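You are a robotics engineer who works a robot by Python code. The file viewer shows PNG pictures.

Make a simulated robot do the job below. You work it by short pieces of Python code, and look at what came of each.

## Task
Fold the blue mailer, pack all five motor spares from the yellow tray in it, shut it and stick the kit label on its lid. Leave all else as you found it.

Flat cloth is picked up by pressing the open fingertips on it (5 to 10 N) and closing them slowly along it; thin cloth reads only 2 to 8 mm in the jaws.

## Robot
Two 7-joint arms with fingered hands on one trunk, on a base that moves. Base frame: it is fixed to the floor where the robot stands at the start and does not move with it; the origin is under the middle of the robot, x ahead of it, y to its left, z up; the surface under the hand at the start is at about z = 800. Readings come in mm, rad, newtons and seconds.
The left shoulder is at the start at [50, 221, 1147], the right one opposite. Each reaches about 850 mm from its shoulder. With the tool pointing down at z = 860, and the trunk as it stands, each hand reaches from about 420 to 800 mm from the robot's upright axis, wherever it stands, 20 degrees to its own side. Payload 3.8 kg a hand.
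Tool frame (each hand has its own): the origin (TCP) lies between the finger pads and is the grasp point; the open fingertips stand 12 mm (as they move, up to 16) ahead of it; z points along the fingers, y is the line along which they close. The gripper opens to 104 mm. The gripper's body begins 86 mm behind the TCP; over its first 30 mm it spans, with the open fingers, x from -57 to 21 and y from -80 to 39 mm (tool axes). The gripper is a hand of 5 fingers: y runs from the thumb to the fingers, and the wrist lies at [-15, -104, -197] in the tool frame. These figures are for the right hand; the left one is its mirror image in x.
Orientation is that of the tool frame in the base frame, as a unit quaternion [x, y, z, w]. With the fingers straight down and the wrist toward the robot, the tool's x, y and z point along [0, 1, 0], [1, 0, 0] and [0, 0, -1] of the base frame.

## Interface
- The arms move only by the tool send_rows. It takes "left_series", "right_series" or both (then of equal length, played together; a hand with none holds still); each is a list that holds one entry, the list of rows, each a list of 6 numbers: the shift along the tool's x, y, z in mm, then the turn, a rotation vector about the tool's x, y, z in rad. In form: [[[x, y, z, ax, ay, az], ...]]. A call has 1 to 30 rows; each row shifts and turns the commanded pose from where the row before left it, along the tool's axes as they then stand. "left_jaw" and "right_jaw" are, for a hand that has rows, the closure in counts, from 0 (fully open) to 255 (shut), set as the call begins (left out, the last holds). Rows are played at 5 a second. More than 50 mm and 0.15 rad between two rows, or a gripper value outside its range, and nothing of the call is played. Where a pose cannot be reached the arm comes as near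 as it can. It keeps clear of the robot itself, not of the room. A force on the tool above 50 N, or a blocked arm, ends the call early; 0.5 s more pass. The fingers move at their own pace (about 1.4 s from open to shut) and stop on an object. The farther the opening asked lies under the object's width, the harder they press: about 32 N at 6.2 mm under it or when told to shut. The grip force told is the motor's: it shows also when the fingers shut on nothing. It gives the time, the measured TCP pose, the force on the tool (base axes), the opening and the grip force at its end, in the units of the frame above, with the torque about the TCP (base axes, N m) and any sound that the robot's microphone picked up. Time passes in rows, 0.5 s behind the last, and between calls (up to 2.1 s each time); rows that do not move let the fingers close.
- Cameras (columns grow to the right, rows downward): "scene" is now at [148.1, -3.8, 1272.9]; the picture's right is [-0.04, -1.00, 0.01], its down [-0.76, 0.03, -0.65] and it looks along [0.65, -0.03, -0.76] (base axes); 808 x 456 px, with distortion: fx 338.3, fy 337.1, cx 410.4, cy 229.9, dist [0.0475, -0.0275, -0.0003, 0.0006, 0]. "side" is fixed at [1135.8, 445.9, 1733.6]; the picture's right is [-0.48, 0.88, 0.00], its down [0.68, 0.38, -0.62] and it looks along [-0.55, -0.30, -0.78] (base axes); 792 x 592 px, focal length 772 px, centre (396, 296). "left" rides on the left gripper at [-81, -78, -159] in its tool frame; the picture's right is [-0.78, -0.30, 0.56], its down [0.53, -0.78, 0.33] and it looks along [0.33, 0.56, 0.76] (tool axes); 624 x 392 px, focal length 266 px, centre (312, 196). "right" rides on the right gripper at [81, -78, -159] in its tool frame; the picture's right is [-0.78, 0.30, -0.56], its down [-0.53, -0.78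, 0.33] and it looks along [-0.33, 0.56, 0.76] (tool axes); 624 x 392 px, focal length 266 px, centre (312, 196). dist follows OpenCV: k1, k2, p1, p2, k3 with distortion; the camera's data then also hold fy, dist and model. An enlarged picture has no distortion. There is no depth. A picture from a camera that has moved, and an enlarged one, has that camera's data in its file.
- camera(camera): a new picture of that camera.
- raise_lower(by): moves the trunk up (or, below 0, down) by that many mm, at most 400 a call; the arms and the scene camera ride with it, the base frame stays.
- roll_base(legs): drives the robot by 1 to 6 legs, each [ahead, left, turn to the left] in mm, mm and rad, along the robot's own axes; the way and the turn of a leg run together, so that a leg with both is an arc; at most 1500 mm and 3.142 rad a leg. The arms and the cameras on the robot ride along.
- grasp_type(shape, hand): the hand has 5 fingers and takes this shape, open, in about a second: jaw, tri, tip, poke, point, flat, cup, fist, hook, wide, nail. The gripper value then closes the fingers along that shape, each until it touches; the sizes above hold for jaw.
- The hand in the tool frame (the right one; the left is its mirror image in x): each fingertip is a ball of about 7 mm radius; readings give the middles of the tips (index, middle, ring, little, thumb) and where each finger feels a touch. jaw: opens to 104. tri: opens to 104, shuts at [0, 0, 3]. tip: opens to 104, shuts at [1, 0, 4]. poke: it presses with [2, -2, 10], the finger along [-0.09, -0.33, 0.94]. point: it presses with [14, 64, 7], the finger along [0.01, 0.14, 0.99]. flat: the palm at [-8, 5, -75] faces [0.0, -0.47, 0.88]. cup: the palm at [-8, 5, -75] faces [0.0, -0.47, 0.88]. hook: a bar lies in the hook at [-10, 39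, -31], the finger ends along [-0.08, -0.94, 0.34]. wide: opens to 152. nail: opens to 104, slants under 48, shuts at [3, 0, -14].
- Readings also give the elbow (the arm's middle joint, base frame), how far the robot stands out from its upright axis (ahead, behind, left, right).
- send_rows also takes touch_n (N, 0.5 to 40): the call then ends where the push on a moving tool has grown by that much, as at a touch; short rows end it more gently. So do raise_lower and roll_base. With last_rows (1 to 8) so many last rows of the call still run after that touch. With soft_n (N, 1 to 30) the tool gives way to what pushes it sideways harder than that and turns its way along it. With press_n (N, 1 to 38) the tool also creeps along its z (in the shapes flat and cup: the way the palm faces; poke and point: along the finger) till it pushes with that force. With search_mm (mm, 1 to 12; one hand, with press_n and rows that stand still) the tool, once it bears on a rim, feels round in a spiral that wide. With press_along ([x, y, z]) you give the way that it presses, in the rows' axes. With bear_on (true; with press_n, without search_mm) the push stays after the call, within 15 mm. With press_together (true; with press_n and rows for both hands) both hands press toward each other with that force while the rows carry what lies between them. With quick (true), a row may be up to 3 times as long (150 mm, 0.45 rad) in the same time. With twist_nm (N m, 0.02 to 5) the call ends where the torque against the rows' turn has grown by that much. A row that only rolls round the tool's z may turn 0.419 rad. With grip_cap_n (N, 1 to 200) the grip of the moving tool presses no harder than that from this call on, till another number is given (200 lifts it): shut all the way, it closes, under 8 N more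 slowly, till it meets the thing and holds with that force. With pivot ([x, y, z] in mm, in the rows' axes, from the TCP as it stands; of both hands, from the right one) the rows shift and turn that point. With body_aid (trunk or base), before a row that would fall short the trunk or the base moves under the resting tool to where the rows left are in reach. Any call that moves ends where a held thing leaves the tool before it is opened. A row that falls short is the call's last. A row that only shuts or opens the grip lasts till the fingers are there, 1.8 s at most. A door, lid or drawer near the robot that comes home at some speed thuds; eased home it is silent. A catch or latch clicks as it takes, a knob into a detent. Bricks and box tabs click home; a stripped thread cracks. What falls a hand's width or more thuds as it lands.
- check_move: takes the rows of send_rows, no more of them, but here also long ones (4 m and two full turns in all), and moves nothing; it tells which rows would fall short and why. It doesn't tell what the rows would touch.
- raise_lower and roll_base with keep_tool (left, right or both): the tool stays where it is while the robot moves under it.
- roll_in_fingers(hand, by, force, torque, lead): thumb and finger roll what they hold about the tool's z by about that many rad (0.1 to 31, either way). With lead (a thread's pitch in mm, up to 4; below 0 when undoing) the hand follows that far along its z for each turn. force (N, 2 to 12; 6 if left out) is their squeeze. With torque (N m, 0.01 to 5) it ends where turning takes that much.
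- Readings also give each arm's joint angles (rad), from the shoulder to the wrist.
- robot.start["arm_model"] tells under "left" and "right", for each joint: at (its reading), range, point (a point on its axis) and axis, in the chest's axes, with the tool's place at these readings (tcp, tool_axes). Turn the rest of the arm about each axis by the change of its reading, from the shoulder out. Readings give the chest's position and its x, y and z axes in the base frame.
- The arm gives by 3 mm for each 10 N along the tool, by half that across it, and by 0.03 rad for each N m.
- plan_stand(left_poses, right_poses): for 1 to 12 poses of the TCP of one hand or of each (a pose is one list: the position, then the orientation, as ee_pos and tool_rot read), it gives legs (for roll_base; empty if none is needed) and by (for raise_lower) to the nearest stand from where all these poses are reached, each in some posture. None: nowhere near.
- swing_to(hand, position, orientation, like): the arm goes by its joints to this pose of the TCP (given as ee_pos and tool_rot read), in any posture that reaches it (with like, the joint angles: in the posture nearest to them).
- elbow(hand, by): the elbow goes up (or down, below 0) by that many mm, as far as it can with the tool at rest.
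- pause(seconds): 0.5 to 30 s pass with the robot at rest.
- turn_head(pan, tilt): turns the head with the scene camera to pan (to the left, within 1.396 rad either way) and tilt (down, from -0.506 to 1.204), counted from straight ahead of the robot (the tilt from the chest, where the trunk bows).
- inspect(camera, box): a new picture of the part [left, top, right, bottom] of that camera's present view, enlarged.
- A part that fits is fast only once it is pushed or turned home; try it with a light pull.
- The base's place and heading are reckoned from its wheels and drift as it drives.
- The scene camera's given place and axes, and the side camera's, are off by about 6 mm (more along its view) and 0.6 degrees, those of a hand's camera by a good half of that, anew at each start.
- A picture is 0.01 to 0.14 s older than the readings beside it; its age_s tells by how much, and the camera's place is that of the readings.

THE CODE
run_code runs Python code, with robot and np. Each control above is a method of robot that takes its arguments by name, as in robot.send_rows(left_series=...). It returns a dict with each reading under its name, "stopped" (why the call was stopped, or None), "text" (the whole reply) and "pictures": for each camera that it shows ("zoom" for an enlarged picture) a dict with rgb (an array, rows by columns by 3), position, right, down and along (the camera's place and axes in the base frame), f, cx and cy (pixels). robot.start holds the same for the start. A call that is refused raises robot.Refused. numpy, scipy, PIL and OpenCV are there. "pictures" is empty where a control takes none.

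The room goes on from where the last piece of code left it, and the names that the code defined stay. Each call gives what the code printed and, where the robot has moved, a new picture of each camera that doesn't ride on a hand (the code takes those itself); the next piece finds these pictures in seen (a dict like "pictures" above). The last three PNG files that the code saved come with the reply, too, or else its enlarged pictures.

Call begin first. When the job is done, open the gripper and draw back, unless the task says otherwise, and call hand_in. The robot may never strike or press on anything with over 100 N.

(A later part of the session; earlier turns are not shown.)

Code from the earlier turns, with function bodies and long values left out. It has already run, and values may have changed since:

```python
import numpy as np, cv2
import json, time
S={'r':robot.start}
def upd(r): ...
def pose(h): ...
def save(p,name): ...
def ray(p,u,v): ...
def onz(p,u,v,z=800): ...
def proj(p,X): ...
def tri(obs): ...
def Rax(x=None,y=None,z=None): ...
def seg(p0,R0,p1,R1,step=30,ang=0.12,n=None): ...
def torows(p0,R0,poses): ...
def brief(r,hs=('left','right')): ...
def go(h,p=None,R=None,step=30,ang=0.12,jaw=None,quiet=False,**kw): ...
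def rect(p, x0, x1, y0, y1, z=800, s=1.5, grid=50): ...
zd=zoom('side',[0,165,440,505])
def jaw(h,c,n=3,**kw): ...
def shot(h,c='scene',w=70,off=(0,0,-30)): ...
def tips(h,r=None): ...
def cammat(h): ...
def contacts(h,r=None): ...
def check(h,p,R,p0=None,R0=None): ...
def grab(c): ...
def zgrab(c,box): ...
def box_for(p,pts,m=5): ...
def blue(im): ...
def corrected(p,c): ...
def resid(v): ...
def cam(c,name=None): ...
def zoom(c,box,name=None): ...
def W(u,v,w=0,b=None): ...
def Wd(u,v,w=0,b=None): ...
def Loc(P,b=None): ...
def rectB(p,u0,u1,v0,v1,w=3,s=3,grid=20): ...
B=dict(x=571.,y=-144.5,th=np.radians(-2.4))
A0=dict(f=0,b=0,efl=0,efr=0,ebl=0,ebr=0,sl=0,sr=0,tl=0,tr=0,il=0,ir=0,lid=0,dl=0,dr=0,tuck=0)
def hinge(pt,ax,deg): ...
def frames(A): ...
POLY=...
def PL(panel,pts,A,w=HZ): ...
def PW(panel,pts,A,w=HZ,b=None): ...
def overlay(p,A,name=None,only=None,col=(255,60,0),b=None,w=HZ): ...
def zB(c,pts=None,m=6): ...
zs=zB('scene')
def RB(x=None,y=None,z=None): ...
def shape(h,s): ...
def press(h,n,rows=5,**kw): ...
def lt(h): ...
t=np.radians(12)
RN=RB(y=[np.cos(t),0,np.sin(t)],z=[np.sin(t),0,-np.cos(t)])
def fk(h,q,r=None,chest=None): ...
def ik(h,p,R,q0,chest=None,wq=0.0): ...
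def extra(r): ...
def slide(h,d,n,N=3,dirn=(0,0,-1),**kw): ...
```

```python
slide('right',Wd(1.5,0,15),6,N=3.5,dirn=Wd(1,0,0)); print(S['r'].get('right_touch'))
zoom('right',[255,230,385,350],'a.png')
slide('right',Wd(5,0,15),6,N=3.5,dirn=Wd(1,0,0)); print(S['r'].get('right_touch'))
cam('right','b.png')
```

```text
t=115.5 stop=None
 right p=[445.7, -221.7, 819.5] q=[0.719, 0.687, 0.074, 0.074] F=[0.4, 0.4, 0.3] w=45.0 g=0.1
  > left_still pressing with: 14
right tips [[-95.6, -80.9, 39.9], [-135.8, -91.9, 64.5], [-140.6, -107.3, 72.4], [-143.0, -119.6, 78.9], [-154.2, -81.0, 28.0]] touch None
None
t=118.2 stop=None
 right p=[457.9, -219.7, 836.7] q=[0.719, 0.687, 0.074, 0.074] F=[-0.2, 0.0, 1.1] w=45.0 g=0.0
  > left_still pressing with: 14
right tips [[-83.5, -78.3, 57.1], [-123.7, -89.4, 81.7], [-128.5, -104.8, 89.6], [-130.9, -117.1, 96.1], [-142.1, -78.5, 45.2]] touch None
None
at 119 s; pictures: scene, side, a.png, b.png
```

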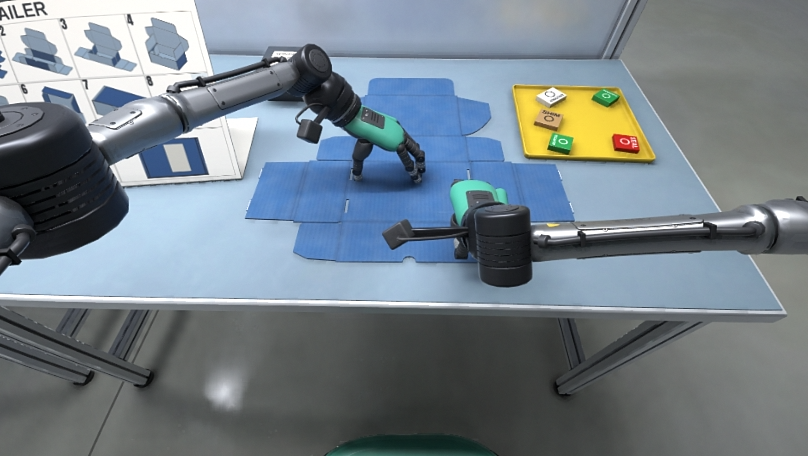

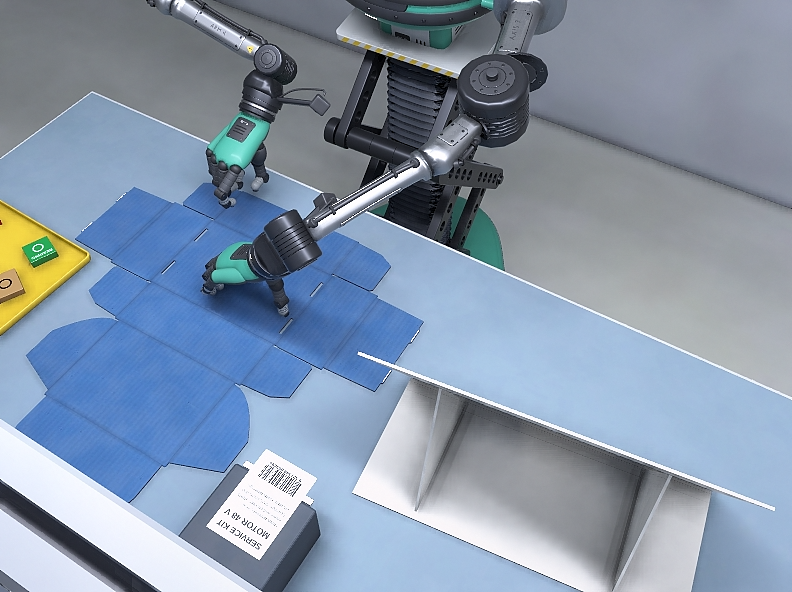

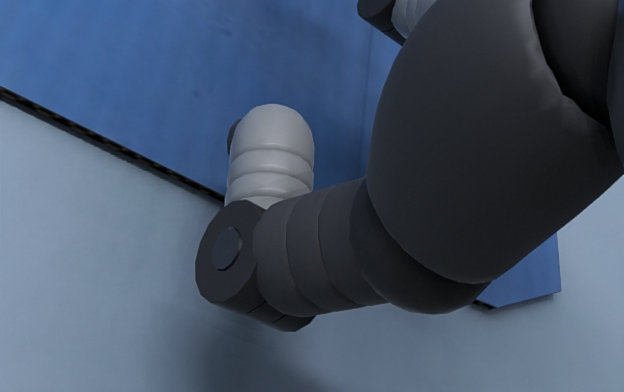

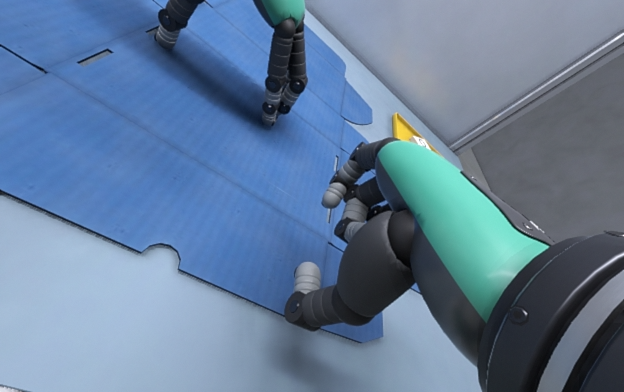

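```python
from scipy.optimize import minimize
def masks(p):
    im=cv2.GaussianBlur(p['rgb'],(3,3),0).astype(np.float32);R,G,Bc=im[...,0],im[...,1],im[...,2]
    c=(Bc-R)/(Bc+R+1); m=np.clip((c-0.22)/0.08,0,1)
    valid=((Bc>110)|((c>0.3)&(Bc>45)))&(Bc>=G)
    return m,cv2.erode(valid.astype(np.uint8),np.ones((2,2),np.uint8)).astype(np.float32)
def silh(p,A,b,only=None):
    im=np.zeros(p['rgb'].shape[:2],np.uint8);T=frames(A)
    M=np.stack([p['right'],p['down'],p['along']],1)
    for k,poly in POLY.items():
        if only and k not in only: continue
        for w in (3,0.8):
            pts=np.c_[np.array(poly,float),np.full(len(poly),w)];L=pts@T[k][:3,:3].T+T[k][:3,3]
            c=(W(L[:,0],L[:,1],L[:,2],b).T-p['position'])@M
            if c[:,2].min()<10: continue
            uv=c[:,:2]/c[:,2:]*p['f']+[p['cx'],p['cy']]
            cv2.fillPoly(im,[np.round(uv*16).astype(np.int32)],255,cv2.LINE_AA,4)
    return im.astype(np.float32)/255
A=dict(A0)
def fit(pics,free=(),pos=True,verbose=True,start=None):
    global A
    MS=[masks(p) for p in pics]; A1={**A,**(start or {})}
    def un(v):
        b=dict(B);a=dict(A1);k=0
        if pos: b=dict(x=B['x']+v[0],y=B['y']+v[1],th=B['th']+v[2]/200);k=3
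        for n,x in zip(free,v[k:]): a[n]=A1[n]+x
        return a,b
    def cost(v):
        a,b=un(v);return sum(float((np.abs(silh(p,a,b)-m)*val).sum()) for p,(m,val) in zip(pics,MS))
    n=3*pos+len(free);v=np.zeros(n);c=cost(v)
    for st in (8,4,2,1,0.5,0.25):
        for it in range(12):
            imp=False
            for i in range(n):
                for s in(1,-1):
                    while True:
                        w=v.copy();w[i]+=s*st;cw=cost(w)
                        if cw<c-1e-6: v,c,imp=w,cw,True
                        else: break
            if not imp: break
    a,b=un(v);A.update(a);B.update(b)
    if verbose: print('B=(%.1f,%.1f,%.2f deg)'%(B['x'],B['y'],np.degrees(B['th'])),{k:round(float(A[k]),1) for k in A if k in free or A[k]},'cost',round(c))
def look(free=(),pos=True,start=None,pts=None,dofit=True):
    global zs,zd
    if pts is None: pts=[W(-165,295,0),W(-165,-295,0),W(160,-295,0),W(160,295,0),W(380,0,0),W(100,0,200)]
    zs=zB('scene',pts);zd=zB('side',pts)
    if dofit: fit([zs,zd],free,pos,start=start)
    overlay(zs,A,'a.png');overlay(zd,A,'b.png')
t0=time.time();look(['f']);print(time.time()-t0)
```

```text
B=(574.2,-145.0,-1.54 deg) {'f': 0.0} cost 10002
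11.794633388519287
at 122 s; pictures: a.png, b.png
```

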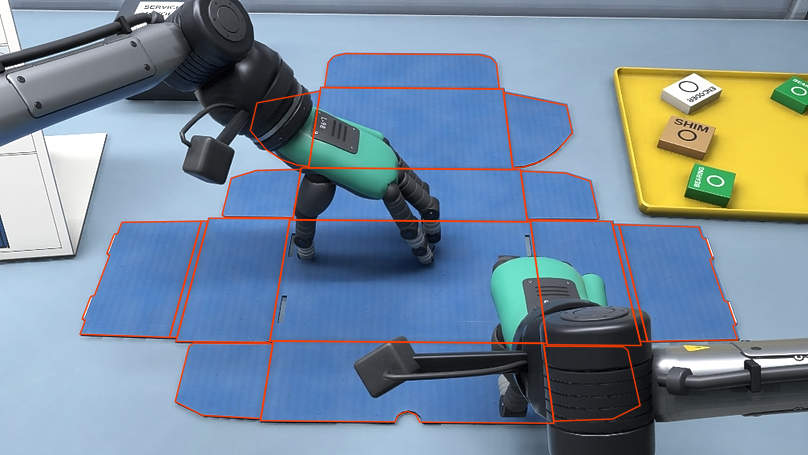

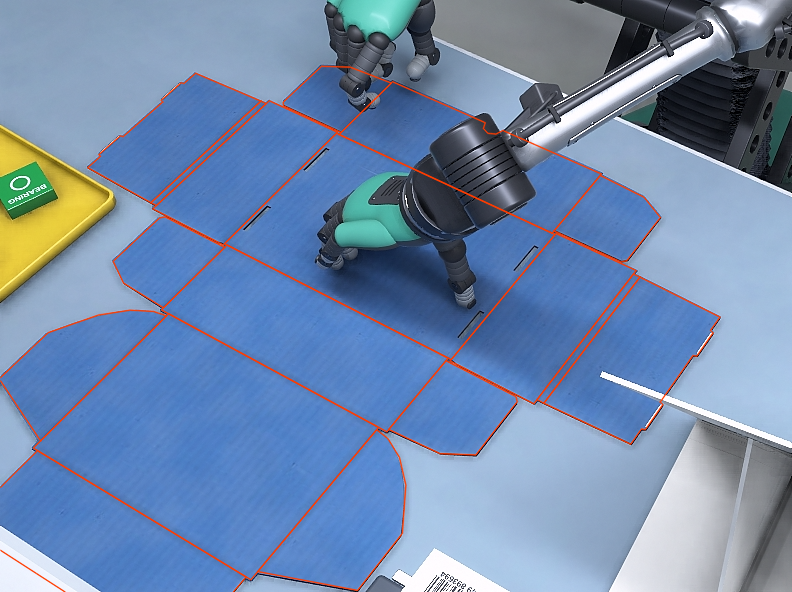

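```python
press('left',22,6,bear_on=True); lt('left')
RN=RB(y=[np.cos(t),0,np.sin(t)],z=[np.sin(t),0,-np.cos(t)])
def tipgo(h,i,P,R=None,**kw):
    R=R or pose(h)[1]
    return go(h,np.array(P)-R.apply(S['r'][h+'_fingertips'][i]),R,**kw)
tipgo('right',4,W(-172,-40,40),RN,quiet=True)
tipgo('right',4,W(-170,-40,13),RN,quiet=True)
slide('right',Wd(0,0,0),8,N=2)
slide('right',Wd(11,0,0),6,N=2)
slide('right',Wd(0,0,0),4,N=7,dirn=Wd(1,0,0))
for k in range(3):
    slide('right',Wd(0.5+k*0.7,0,6),6,N=7,dirn=Wd(1,0,0))
    zoom('right',[200,190,400,350],'abc'[k]+'.png')
```

```text
t=125.9 stop=None
 left p=[599.3, -104.5, 812.9] q=[1.0, -0.021, 0.005, 0.011] F=[-0.4, 0.4, 21.2] w=92.2 g=0.1
left tips [[16.8, -17.6, 11.0], [34.0, -17.2, 12.3], [50.7, -19.8, 14.1], [65.9, -15.1, 32.5], [23.0, 97.4, 10.2]] touch [None, [31.3, -19.7, 3.2], None, None, [20.8, 102.8, 3.1]]
t=130.8 stop=None
 right p=[436.1, -184.2, 798.5] q=[0.711, 0.696, 0.07, 0.076] F=[0.1, 0.1, 3.0] w=45.0 g=0.1
  > left_mean force: [0.52, 0.72, 21.62]
  > left_still pressing with: 22
  > right_mean force: [-0.06, 0.02, 0.67]
right tips [[-110.7, -40.9, 18.8], [-150.6, -52.1, 43.6], [-155.3, -67.4, 51.7], [-157.7, -79.6, 58.3], [-169.3, -41.7, 7.1]] touch [None, None, None, None, [-170.6, -46.4, -0.7]]
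t=132.8 stop=None
 right p=[442.8, -183.4, 800.2] q=[0.709, 0.698, 0.069, 0.075] F=[-8.8, -1.4, 2.1] w=46.4 g=0.0
  > left_still pressing with: 22
right tips [[-104.0, -39.8, 20.5], [-143.8, -51.2, 45.4], [-148.4, -66.4, 53.5], [-150.6, -78.7, 60.1], [-164.9, -41.0, 7.7]] touch [None, None, None, None, [-159.7, -44.0, 0.2]]
t=134.3 stop=None
 right p=[441.3, -182.2, 799.2] q=[0.709, 0.697, 0.07, 0.074] F=[-9.1, -1.2, 1.9] w=44.9 g=0.2
  > left_mean force: [1.96, 1.84, 22.33]
  > left_still pressing with: 22
  > right_mean force: [-9.29, -1.11, 1.71]
right tips [[-105.5, -38.7, 19.5], [-145.3, -50.1, 44.3], [-149.9, -65.4, 52.4], [-152.2, -77.7, 59.0], [-164.2, -39.6, 7.4]] touch [None, None, None, None, [-159.0, -45.1, 0.2]]
t=136.1 stop=None
 right p=[443.3, -183.1, 803.5] q=[0.709, 0.698, 0.07, 0.076] F=[-5.8, -0.9, -0.3] w=45.2 g=0.1
  > left_still pressing with: 22
right tips [[-103.5, -39.5, 23.8], [-143.4, -50.8, 48.6], [-148.0, -66.1, 56.7], [-150.3, -78.4, 63.4], [-162.2, -40.5, 11.6]] touch [None, None, None, None, [-155.4, -44.4, 4.9]]
t=138.8 stop=None
 right p=[442.9, -182.8, 809.1] q=[0.709, 0.698, 0.07, 0.075] F=[-7.3, -0.5, -0.8] w=45.4 g=0.1
  > left_still pressing with: 22
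right tips [[-103.9, -39.2, 29.4], [-143.8, -50.6, 54.2], [-148.3, -65.9, 62.3], [-150.6, -78.2, 68.9], [-163.2, -40.3, 17.8]] touch [None, None, None, None, [-157.3, -43.7, 9.6]]
t=141.5 stop=None
 right p=[443.3, -183.3, 816.5] q=[0.71, 0.697, 0.07, 0.075] F=[-7.7, -0.2, -1.7] w=44.8 g=0.1
  > left_still pressing with: 22
right tips [[-103.5, -39.8, 36.8], [-143.4, -51.1, 61.6], [-148.0, -66.4, 69.7], [-150.3, -78.7, 76.3], [-163.0, -40.6, 25.3]] touch [None, None, None, None, [-155.5, -45.5, 18.5]]
at 142 s; pictures: scene, side, a.png, b.png, c.png
```

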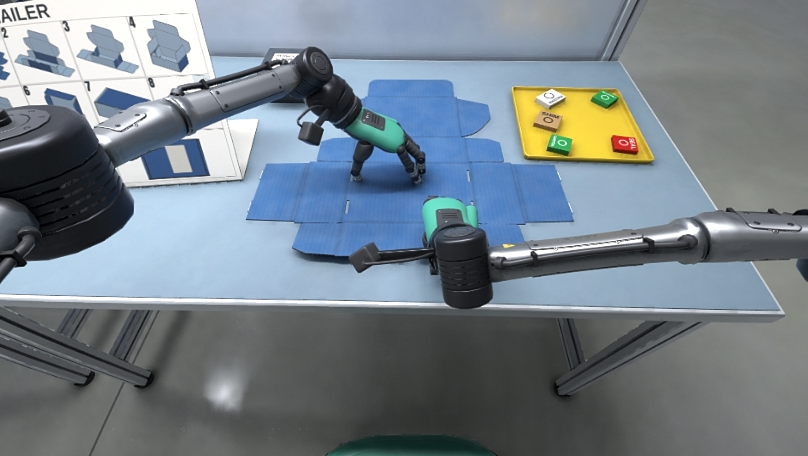

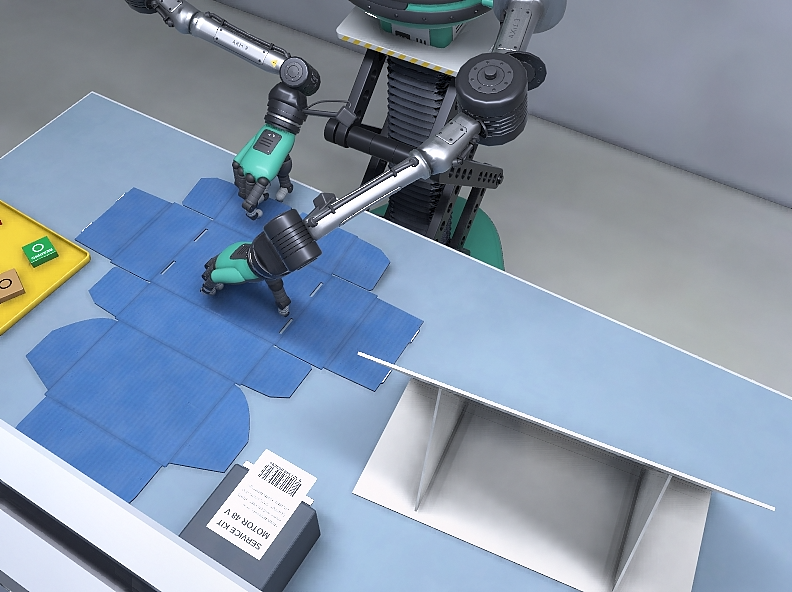

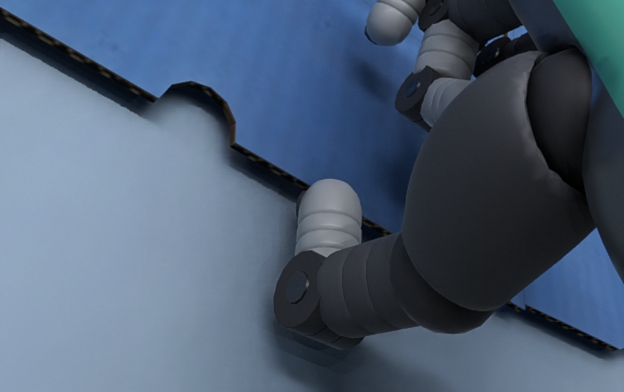

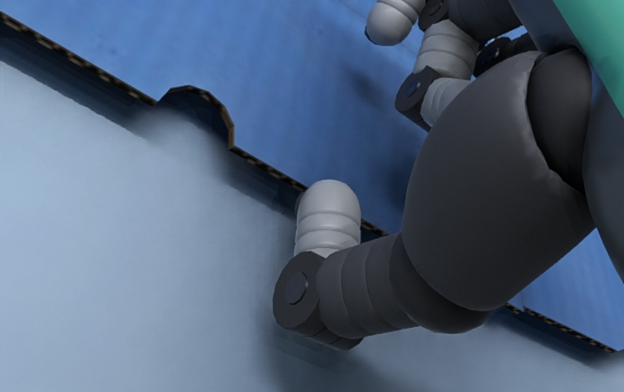

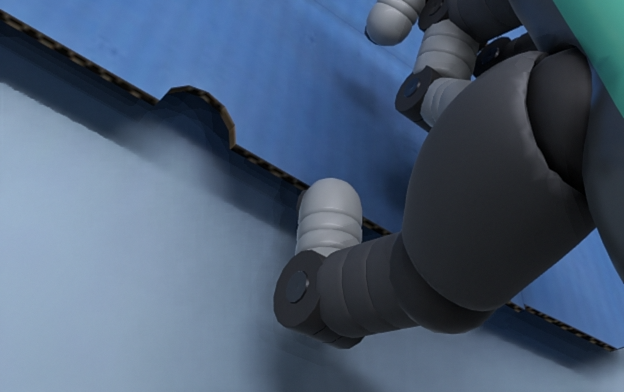

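```python
for k in range(4):
    r=slide('right',Wd(2.2+k*1.0,0,7),7,N=7,dirn=Wd(1,0,0))
    r=upd(robot.pause(seconds=0.6)); print(r['right_wrist_force'],r.get('right_mean force'))
    if not r.get('right_touch'): break
zoom('right',[200,190,400,350],'a.png')
```

```text
t=146.0 stop=None
 right p=[451.3, -183.7, 822.8] q=[0.71, 0.696, 0.071, 0.076] F=[-1.0, 0.2, 0.9] w=44.5 g=0.1
  > left_still pressing with: 22
right tips [[-95.5, -40.0, 43.2], [-135.5, -51.3, 67.9], [-140.2, -66.5, 75.9], [-142.5, -78.8, 82.6], [-155.0, -40.8, 31.5]] touch None
[-0.5, 0.4, 0.1] [-0.01, 0.09, -0.27]
at 148 s; pictures: scene, side, a.png
```

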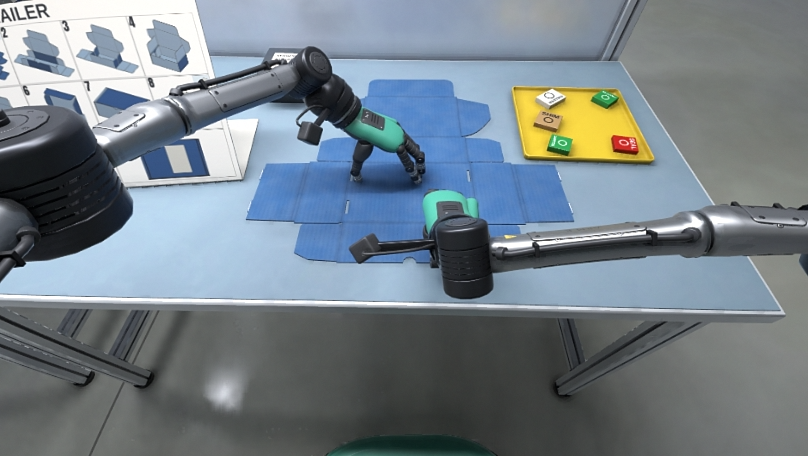

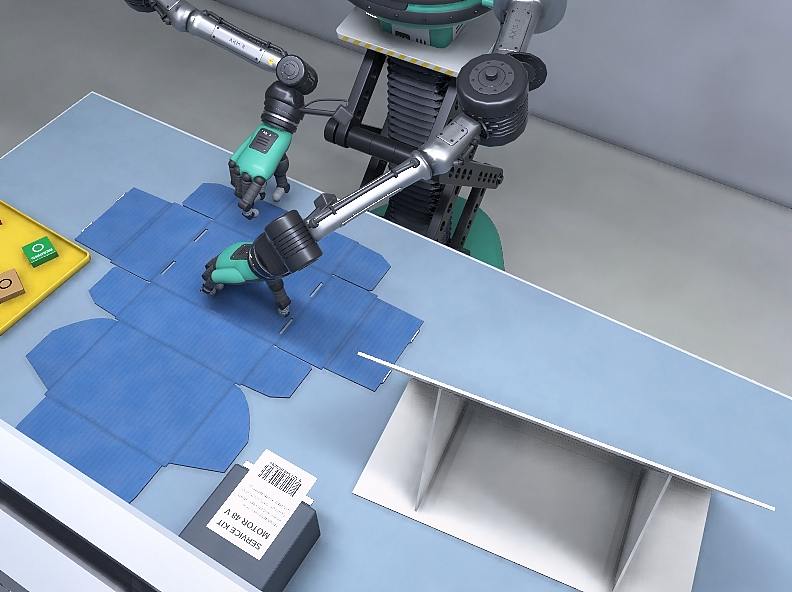

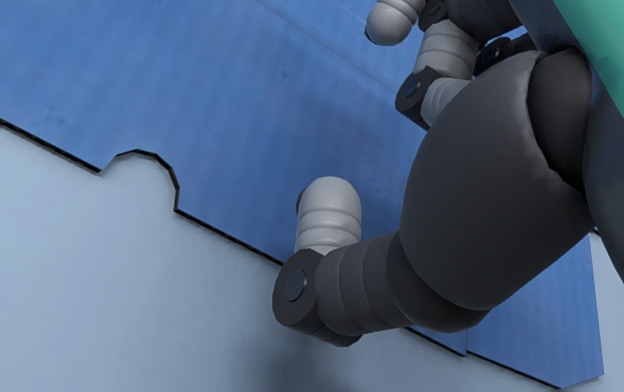

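```python
def path(h,poses,**kw):
    p0,R0=pose(h); rows=torows(p0,R0,poses)
    for i in range(0,len(rows),30):
        r=upd(robot.send_rows(**{h+'_series':[rows[i:i+30]]},**kw))
        if r['stopped']: break
    brief(r,[h]); extra(r); lt(h); return r
press('left',30,6,bear_on=True); lt('left')
tipgo('right',4,W(-172,-40,32),RN,quiet=True)
tipgo('right',4,W(-170,-40,11),RN,quiet=True)
slide('right',Wd(0,0,0),7,N=2)
slide('right',Wd(11,0,0),6,N=2)
slide('right',Wd(0,0,0),5,N=14,dirn=Wd(1,0,0))
p,R=pose('right')
ps=[(p+Wd(80*(1-np.cos(a)),0,80*np.sin(a)),R) for a in np.radians(np.linspace(3,42,12))]
path('right',ps,press_n=14,press_along=R.inv().apply(Wd(1,0,0)).tolist())
zoom('right',[150,140,400,350],'a.png')
```

```text
t=151.1 stop=None
 left p=[599.9, -104.0, 812.4] q=[1.0, -0.021, 0.008, 0.011] F=[1.3, 2.7, 29.6] w=92.6 g=0.0
left tips [[17.4, -17.1, 10.5], [34.4, -16.7, 10.2], [51.3, -19.3, 13.8], [66.4, -14.6, 32.2], [24.3, 98.1, 10.4]] touch [None, [31.2, -19.4, 2.7], None, None, [20.7, 102.8, 3.1]]
t=154.9 stop=None
 right p=[435.3, -182.3, 801.1] q=[0.714, 0.693, 0.074, 0.072] F=[-0.3, 1.0, 1.8] w=45.1 g=0.1
  > left_mean force: [0.64, 3.29, 30.1]
  > left_still pressing with: 30
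  > right_mean force: [-0.2, 0.3, 0.73]
right tips [[-111.5, -39.5, 21.5], [-151.6, -50.7, 46.1], [-156.3, -66.0, 54.0], [-158.8, -78.3, 60.5], [-171.0, -39.6, 9.9]] touch [None, None, None, None, [-171.5, -43.7, 1.1]]
t=156.6 stop=None
 right p=[444.6, -182.4, 800.5] q=[0.713, 0.694, 0.072, 0.072] F=[-7.9, -0.5, 4.4] w=47.4 g=0.0
  > left_still pressing with: 30
right tips [[-102.2, -39.2, 20.8], [-142.1, -50.4, 45.6], [-146.8, -65.7, 53.5], [-149.2, -78.0, 60.1], [-163.5, -40.4, 7.1]] touch [None, None, None, None, [-157.2, -44.2, 0.5]]
t=158.4 stop=None
 right p=[444.3, -182.4, 800.3] q=[0.711, 0.696, 0.071, 0.071] F=[-15.1, -1.9, 3.0] w=45.6 g=0.0
  > left_mean force: [2.11, 2.73, 29.6]
  > left_still pressing with: 30
  > right_mean force: [-13.05, -2.24, 3.57]
right tips [[-102.4, -39.1, 20.5], [-142.2, -50.5, 45.4], [-146.8, -65.8, 53.4], [-149.1, -78.1, 59.9], [-162.2, -40.3, 9.2]] touch [None, None, None, None, [-156.5, -44.2, 0.6]]
t=161.6 stop=None
 right p=[480.2, -184.0, 854.6] q=[0.712, 0.694, 0.075, 0.074] F=[-0.5, 1.0, 0.6] w=45.0 g=0.1
  > left_still pressing with: 30
right tips [[-66.7, -39.9, 75.1], [-106.8, -51.1, 99.6], [-111.5, -66.5, 107.5], [-113.9, -78.8, 114.0], [-125.2, -40.7, 62.4]] touch None
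at 162 s; pictures: scene, side, a.png
```

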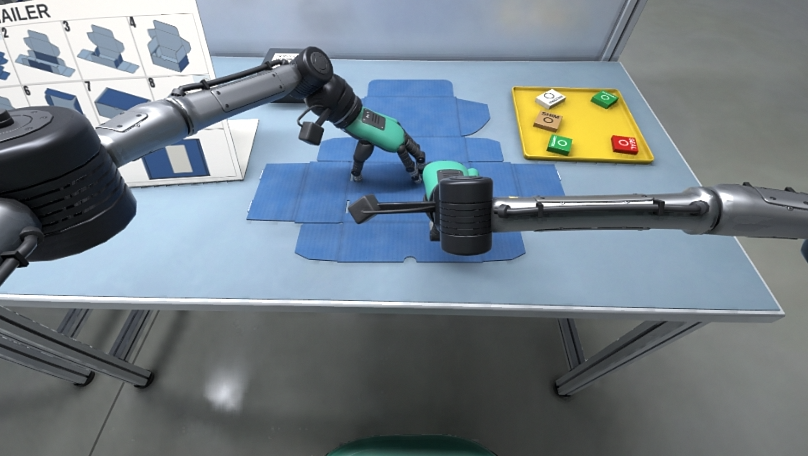

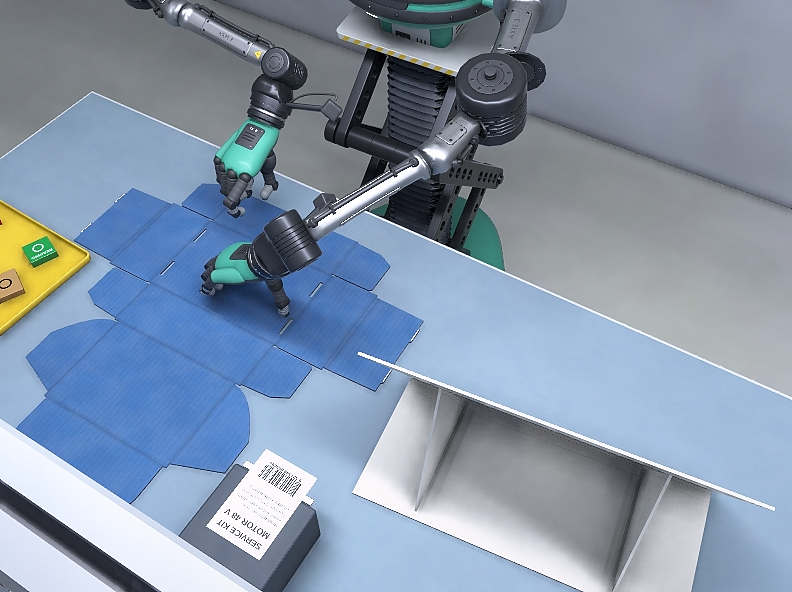

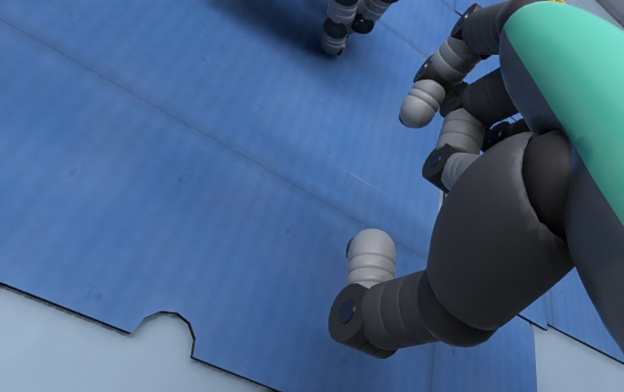

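```python
go('right',W(-100,-200,170),RN,quiet=True)
press('left',8,6)
slide('left',[-108,0,0],18,N=8)
p,R=pose('left'); go('left',p+[0,0,60],quiet=True)
r=upd(robot.roll_base(legs=[[-100,0,0]])); brief(r); extra(r); print(r['robot x, y, heading'])
B['x']-=108
look(['f'])
ps=cam('scene'); 
```

```text
t=168.9 stop=None
 left p=[598.9, -101.7, 813.1] q=[1.0, -0.018, 0.005, 0.008] F=[2.5, 1.0, 8.2] w=97.0 g=0.1
t=173.2 stop=None
 left p=[491.8, -101.0, 813.6] q=[1.0, -0.017, 0.006, 0.008] F=[3.5, 0.3, 8.4] w=98.8 g=0.1
left tips [[-90.3, -17.0, 11.4], [-72.7, -17.5, 11.2], [-56.3, -19.0, 14.5], [-41.2, -14.2, 32.9], [-83.1, 100.7, 10.3]] touch [None, [-73.0, -19.7, 2.4], None, None, None]
t=175.6 stop=None
 left p=[388.3, -101.1, 870.7] q=[1.0, -0.021, 0.002, 0.001] F=[-0.6, 0.2, 1.1] w=99.0 g=0.0
 right p=[370.5, -342.2, 966.6] q=[0.712, 0.694, 0.075, 0.074] F=[-0.4, -0.3, 0.1] w=45.0 g=0.0
[-101.5, -135.5, -0.001]
B=(575.2,-145.5,-1.11 deg) {'f': -0.5} cost 5828
at 176 s; pictures: scene, side, a.png, b.png
```

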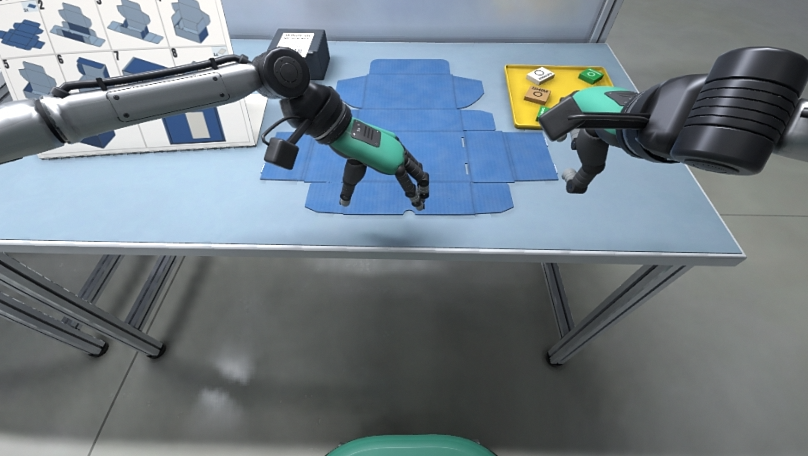

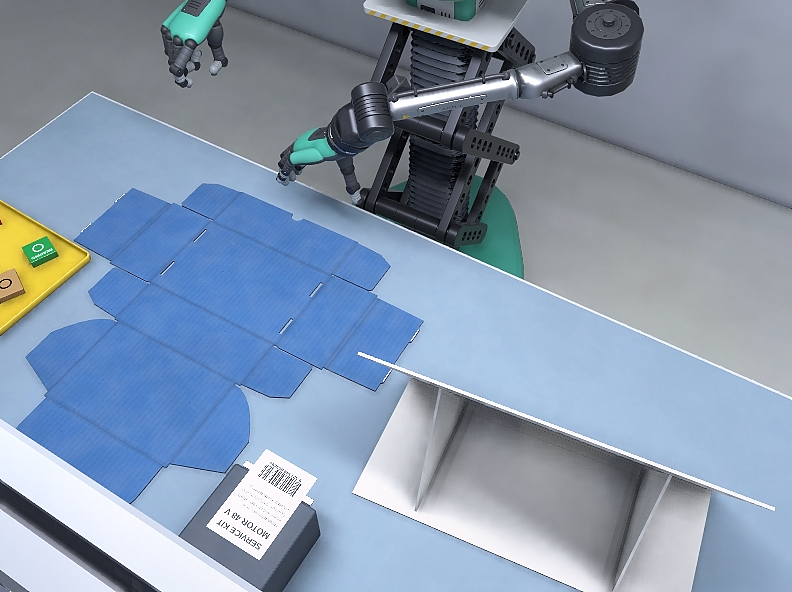

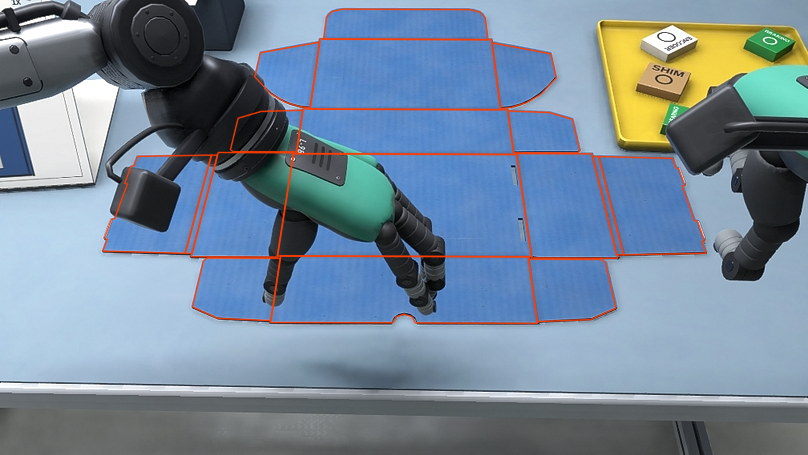

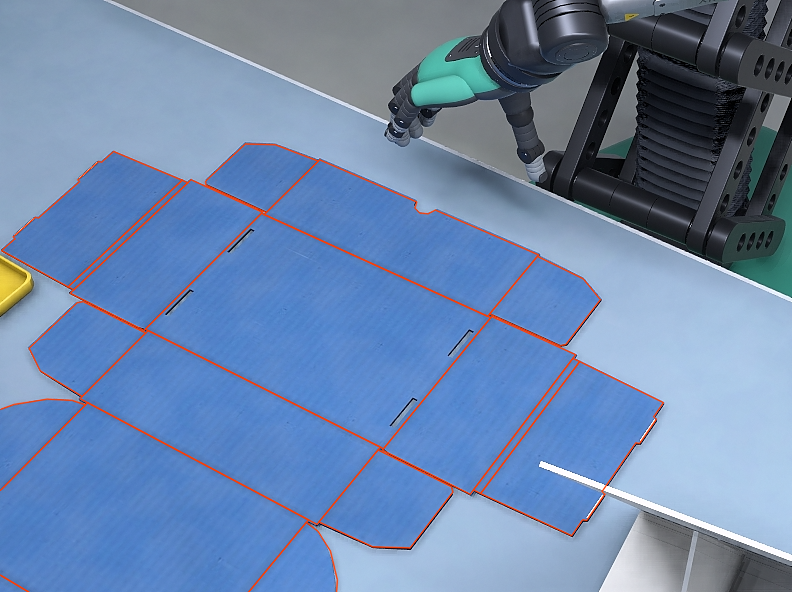

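```python
def go2(pl,Rl,pr,Rr,step=30,ang=0.12,quiet=False,**kw):
    a,Ra=pose('left');b,Rb=pose('right')
    Rl=Rl or Ra;Rr=Rr or Rb; pl=a if pl is None else np.array(pl,float); pr=b if pr is None else np.array(pr,float)
    n=max(len(seg(a,Ra,pl,Rl,step,ang)),len(seg(b,Rb,pr,Rr,step,ang)))
    L=torows(a,Ra,seg(a,Ra,pl,Rl,n=n));Rw=torows(b,Rb,seg(b,Rb,pr,Rr,n=n))
    for i in range(0,n,30):
        r=upd(robot.send_rows(left_series=[L[i:i+30]],right_series=[Rw[i:i+30]],**kw))
        if r['stopped']: break
    if not quiet: brief(r)
    extra(r); return r
def tcp(h,i,P,R): return np.array(P)-R.apply(S['r'][h+'_fingertips'][i])
p,R=pose('left'); go('left',p+[60,60,60],quiet=True)
shape('left','poke');shape('right','poke')
RL=RB(y=[1,-0.15,0],z=[0.15,0,-1]);RR=RB(y=[1,0.15,0],z=[0.15,0,-1])
go2(tcp('left',0,W(90,212,90),RL),RL,tcp('right',0,W(90,-208,90),RR),RR)
go2(tcp('left',0,W(90,212,22),RL),RL,tcp('right',0,W(90,-208,22),RR),RR);lt('left');lt('right')
cam('right','a.png');cam('left','b.png')
```

```text
t=184.6 stop=None
 left p=[668.7, 67.1, 894.6] q=[0.761, 0.644, 0.057, 0.051] F=[-0.3, -0.2, 0.9] w=0.2 g=0.0
 right p=[655.3, -356.8, 896.6] q=[0.658, 0.75, 0.049, 0.057] F=[0.3, 0.8, -0.4] w=0.0 g=0.1
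t=186.3 stop=None
 left p=[668.7, 67.5, 824.1] q=[0.762, 0.643, 0.058, 0.047] F=[0.3, -0.2, 1.0] w=0.2 g=0.0
 right p=[659.0, -356.6, 825.9] q=[0.657, 0.75, 0.049, 0.056] F=[0.6, 0.1, -0.7] w=0.0 g=0.0
left tips [[89.6, 212.3, 21.1], [79.4, 224.2, 69.8], [78.0, 240.6, 78.1], [77.9, 252.2, 85.8], [80.0, 208.6, 64.6]] touch None
right tips [[89.2, -206.7, 23.5], [77.5, -217.8, 72.0], [76.6, -236.1, 80.1], [75.4, -247.3, 85.6], [77.6, -204.5, 65.6]] touch None
at 186 s; pictures: scene, side, a.png, b.png
```

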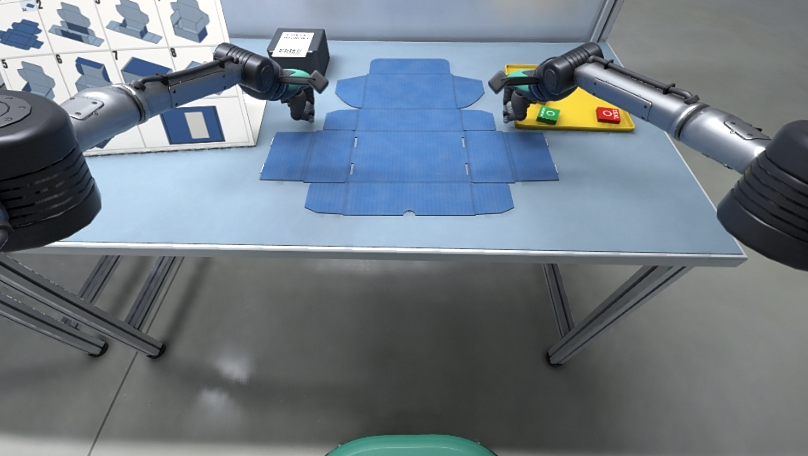

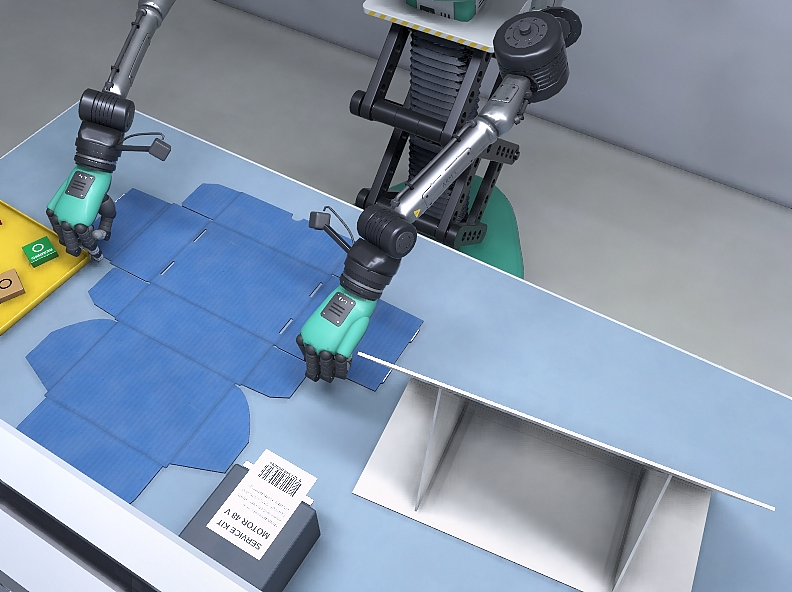

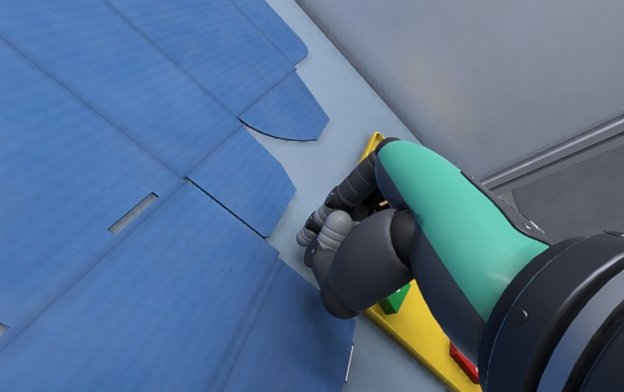

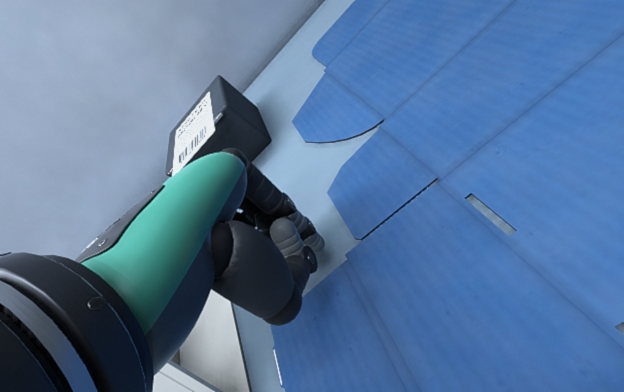

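```python
for h,v in(('left',214),('right',-212)):
    tipgo(h,0,W(88,v,14),quiet=True)
    tipgo(h,0,W(88,v,2),step=2,touch_n=1.5);lt(h)
def both_slide(dl,dr,n,N,dirn=(0,0,-1),**kw):
    a={}
    for h,d in(('left',dl),('right',dr)):
        p,R=pose(h);a[h+'_series']=[[[float(x) for x in list(R.inv().apply(np.array(d,float)/n))+[0,0,0]]]*n]
    r=upd(robot.send_rows(**a,press_n=N,**kw));brief(r);extra(r);lt('left');lt('right');return r
both_slide([0,0,0],[0,0,0],4,1.5)
both_slide([-40,0,0],[-40,0,0],10,1.5)
cam('right','c.png');look()
```

```text
t=188.8 stop=stopped in row 6 (left hand): the force on the tool changed by as much as was asked; the commanded pose now lies on the row's line, as far along as the tool got
 left p=[667.2, 70.1, 811.1] q=[0.762, 0.643, 0.058, 0.047] F=[-0.6, 0.0, -0.1] w=0.2 g=0.1
left tips [[85.8, 214.6, 9.1], [77.9, 226.7, 56.8], [76.5, 243.2, 65.1], [76.4, 254.8, 72.8], [78.4, 211.2, 51.6]] touch None
t=190.8 stop=stopped in row 5 (right hand): the force on the tool changed by as much as was asked; the commanded pose now lies on the row's line, as far along as the tool got
 right p=[657.5, -363.3, 810.9] q=[0.657, 0.75, 0.049, 0.056] F=[-0.3, -0.2, 0.6] w=0.0 g=0.1
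right tips [[85.6, -214.1, 8.3], [76.1, -224.5, 57.0], [75.2, -242.8, 65.1], [74.0, -254.0, 70.6], [76.2, -211.3, 50.6]] touch None
t=192.0 stop=None
 left p=[667.0, 69.7, 810.3] q=[0.762, 0.643, 0.058, 0.047] F=[0.8, -0.3, 1.9] w=0.2 g=0.1
 right p=[656.4, -363.4, 810.3] q=[0.658, 0.75, 0.05, 0.057] F=[-0.5, 0.7, 1.9] w=0.0 g=0.0
  > left_mean force: [-0.08, -0.45, 0.68]
  > right_mean force: [0.09, 0.11, 1.5]
left tips [[88.2, 214.6, 7.2], [77.7, 226.3, 56.0], [76.3, 242.8, 64.3], [76.2, 254.4, 72.0], [78.2, 210.8, 50.8]] touch [[93.8, 211.2, 0.2], None, None, None, None]
right tips [[85.1, -214.5, 7.2], [74.9, -224.6, 56.3], [74.0, -242.9, 64.4], [72.7, -254.1, 70.0], [75.0, -211.4, 50.0]] touch [[90.2, -211.3, -0.2], None, None, None, None]
t=194.5 stop=None
 left p=[626.5, 69.1, 810.3] q=[0.762, 0.643, 0.058, 0.047] F=[0.3, 1.0, 0.7] w=0.2 g=0.0
 right p=[616.5, -363.0, 810.1] q=[0.658, 0.75, 0.05, 0.057] F=[0.5, 0.4, 0.9] w=0.0 g=0.1
left tips [[47.0, 213.8, 6.7], [37.2, 224.9, 56.0], [35.8, 241.4, 64.3], [35.7, 253.0, 72.0], [37.7, 209.4, 50.8]] touch [[44.1, 212.8, 2.0], None, None, None, None]
right tips [[45.2, -214.8, 7.0], [35.0, -225.0, 56.1], [34.1, -243.3, 64.2], [32.8, -254.5, 69.8], [35.1, -211.7, 49.8]] touch [[42.5, -213.6, 2.4], None, None, None, None]
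B=(544.8,-145.5,-1.47 deg) {'f': -0.5} cost 8700
at 195 s; pictures: scene, side, c.png, a.png, b.png
```

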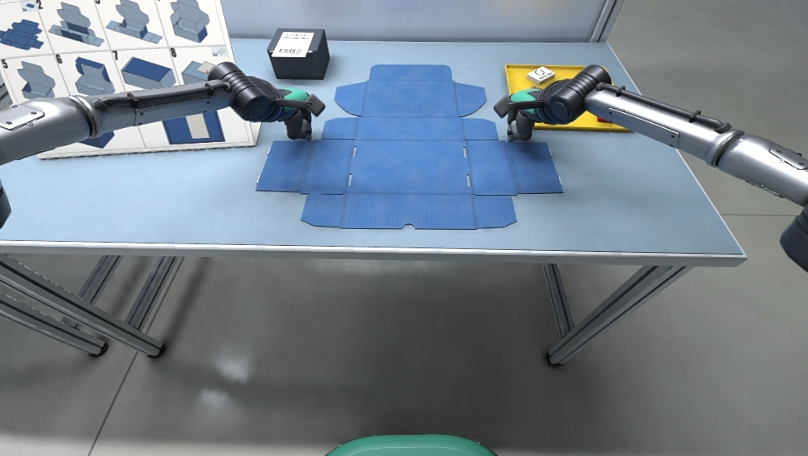

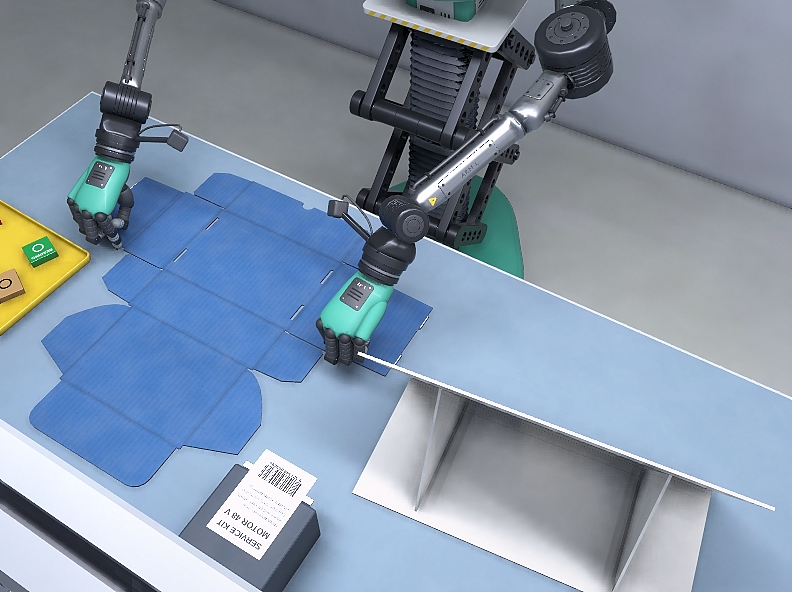

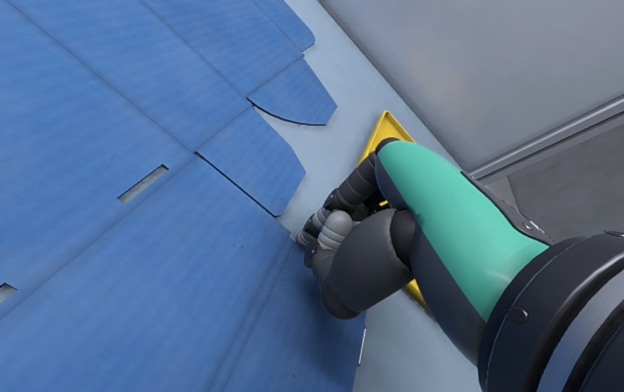

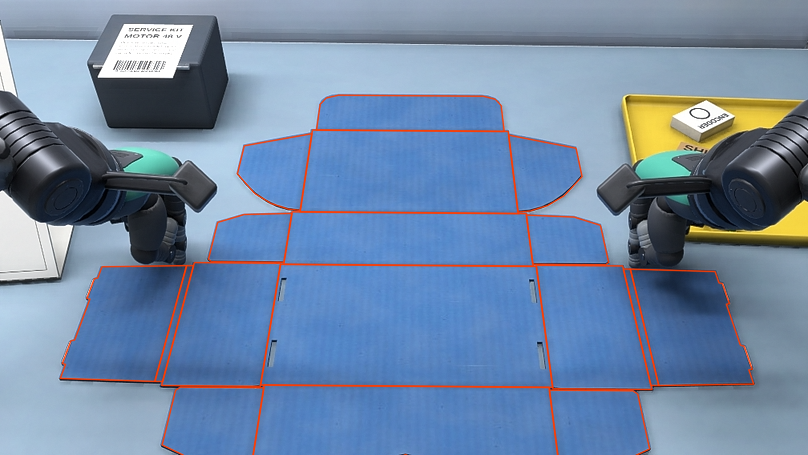

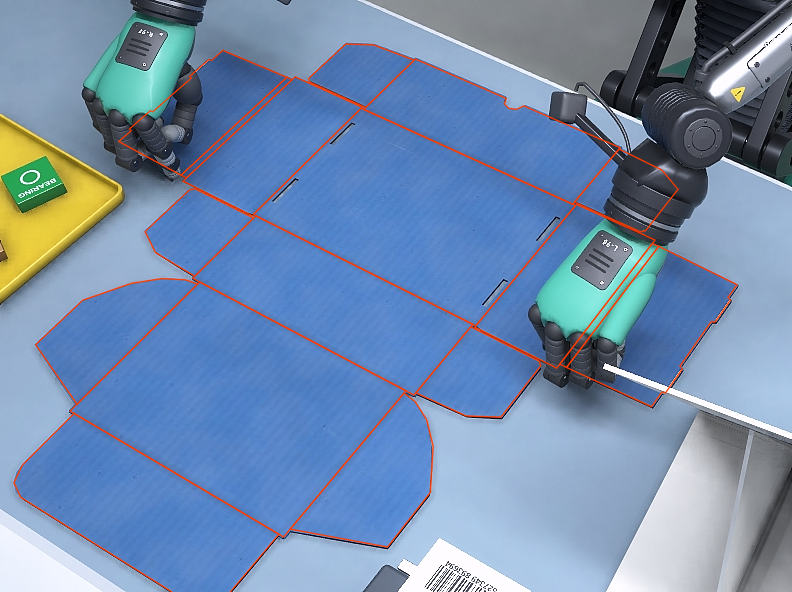

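```python
both_slide([-80,0,0],[-80,0,0],16,1.5)
a,_=pose('left');b,_=pose('right')
go2(a+[8,0,20],None,b+[8,0,20],None,quiet=True)
go2(a+[0,0,130],None,b+[-60,0,130],None,quiet=True)
B['x']-=80
look()
```

```text
t=198.3 stop=None
 left p=[546.5, 71.6, 812.7] q=[0.762, 0.643, 0.058, 0.047] F=[0.4, 0.4, 2.3] w=0.2 g=0.2
 right p=[537.9, -363.1, 811.9] q=[0.658, 0.75, 0.05, 0.057] F=[-0.1, 0.1, 0.2] w=0.0 g=0.0
left tips [[-0.6, 215.3, 10.2], [-13.8, 226.4, 58.4], [-15.3, 242.8, 66.7], [-15.4, 254.5, 74.4], [-13.1, 210.9, 53.2]] touch [[-0.0, 213.9, 3.3], None, None, None, None]
right tips [[-1.5, -215.9, 8.8], [-11.7, -226.1, 57.9], [-12.5, -244.4, 66.0], [-13.7, -255.6, 71.6], [-11.6, -212.9, 51.6]] touch [[0.6, -214.5, 2.3], None, None, None, None]
B=(473.0,-144.0,-1.54 deg) {'f': -0.5} cost 6782
at 201 s; pictures: scene, side, a.png, b.png
```

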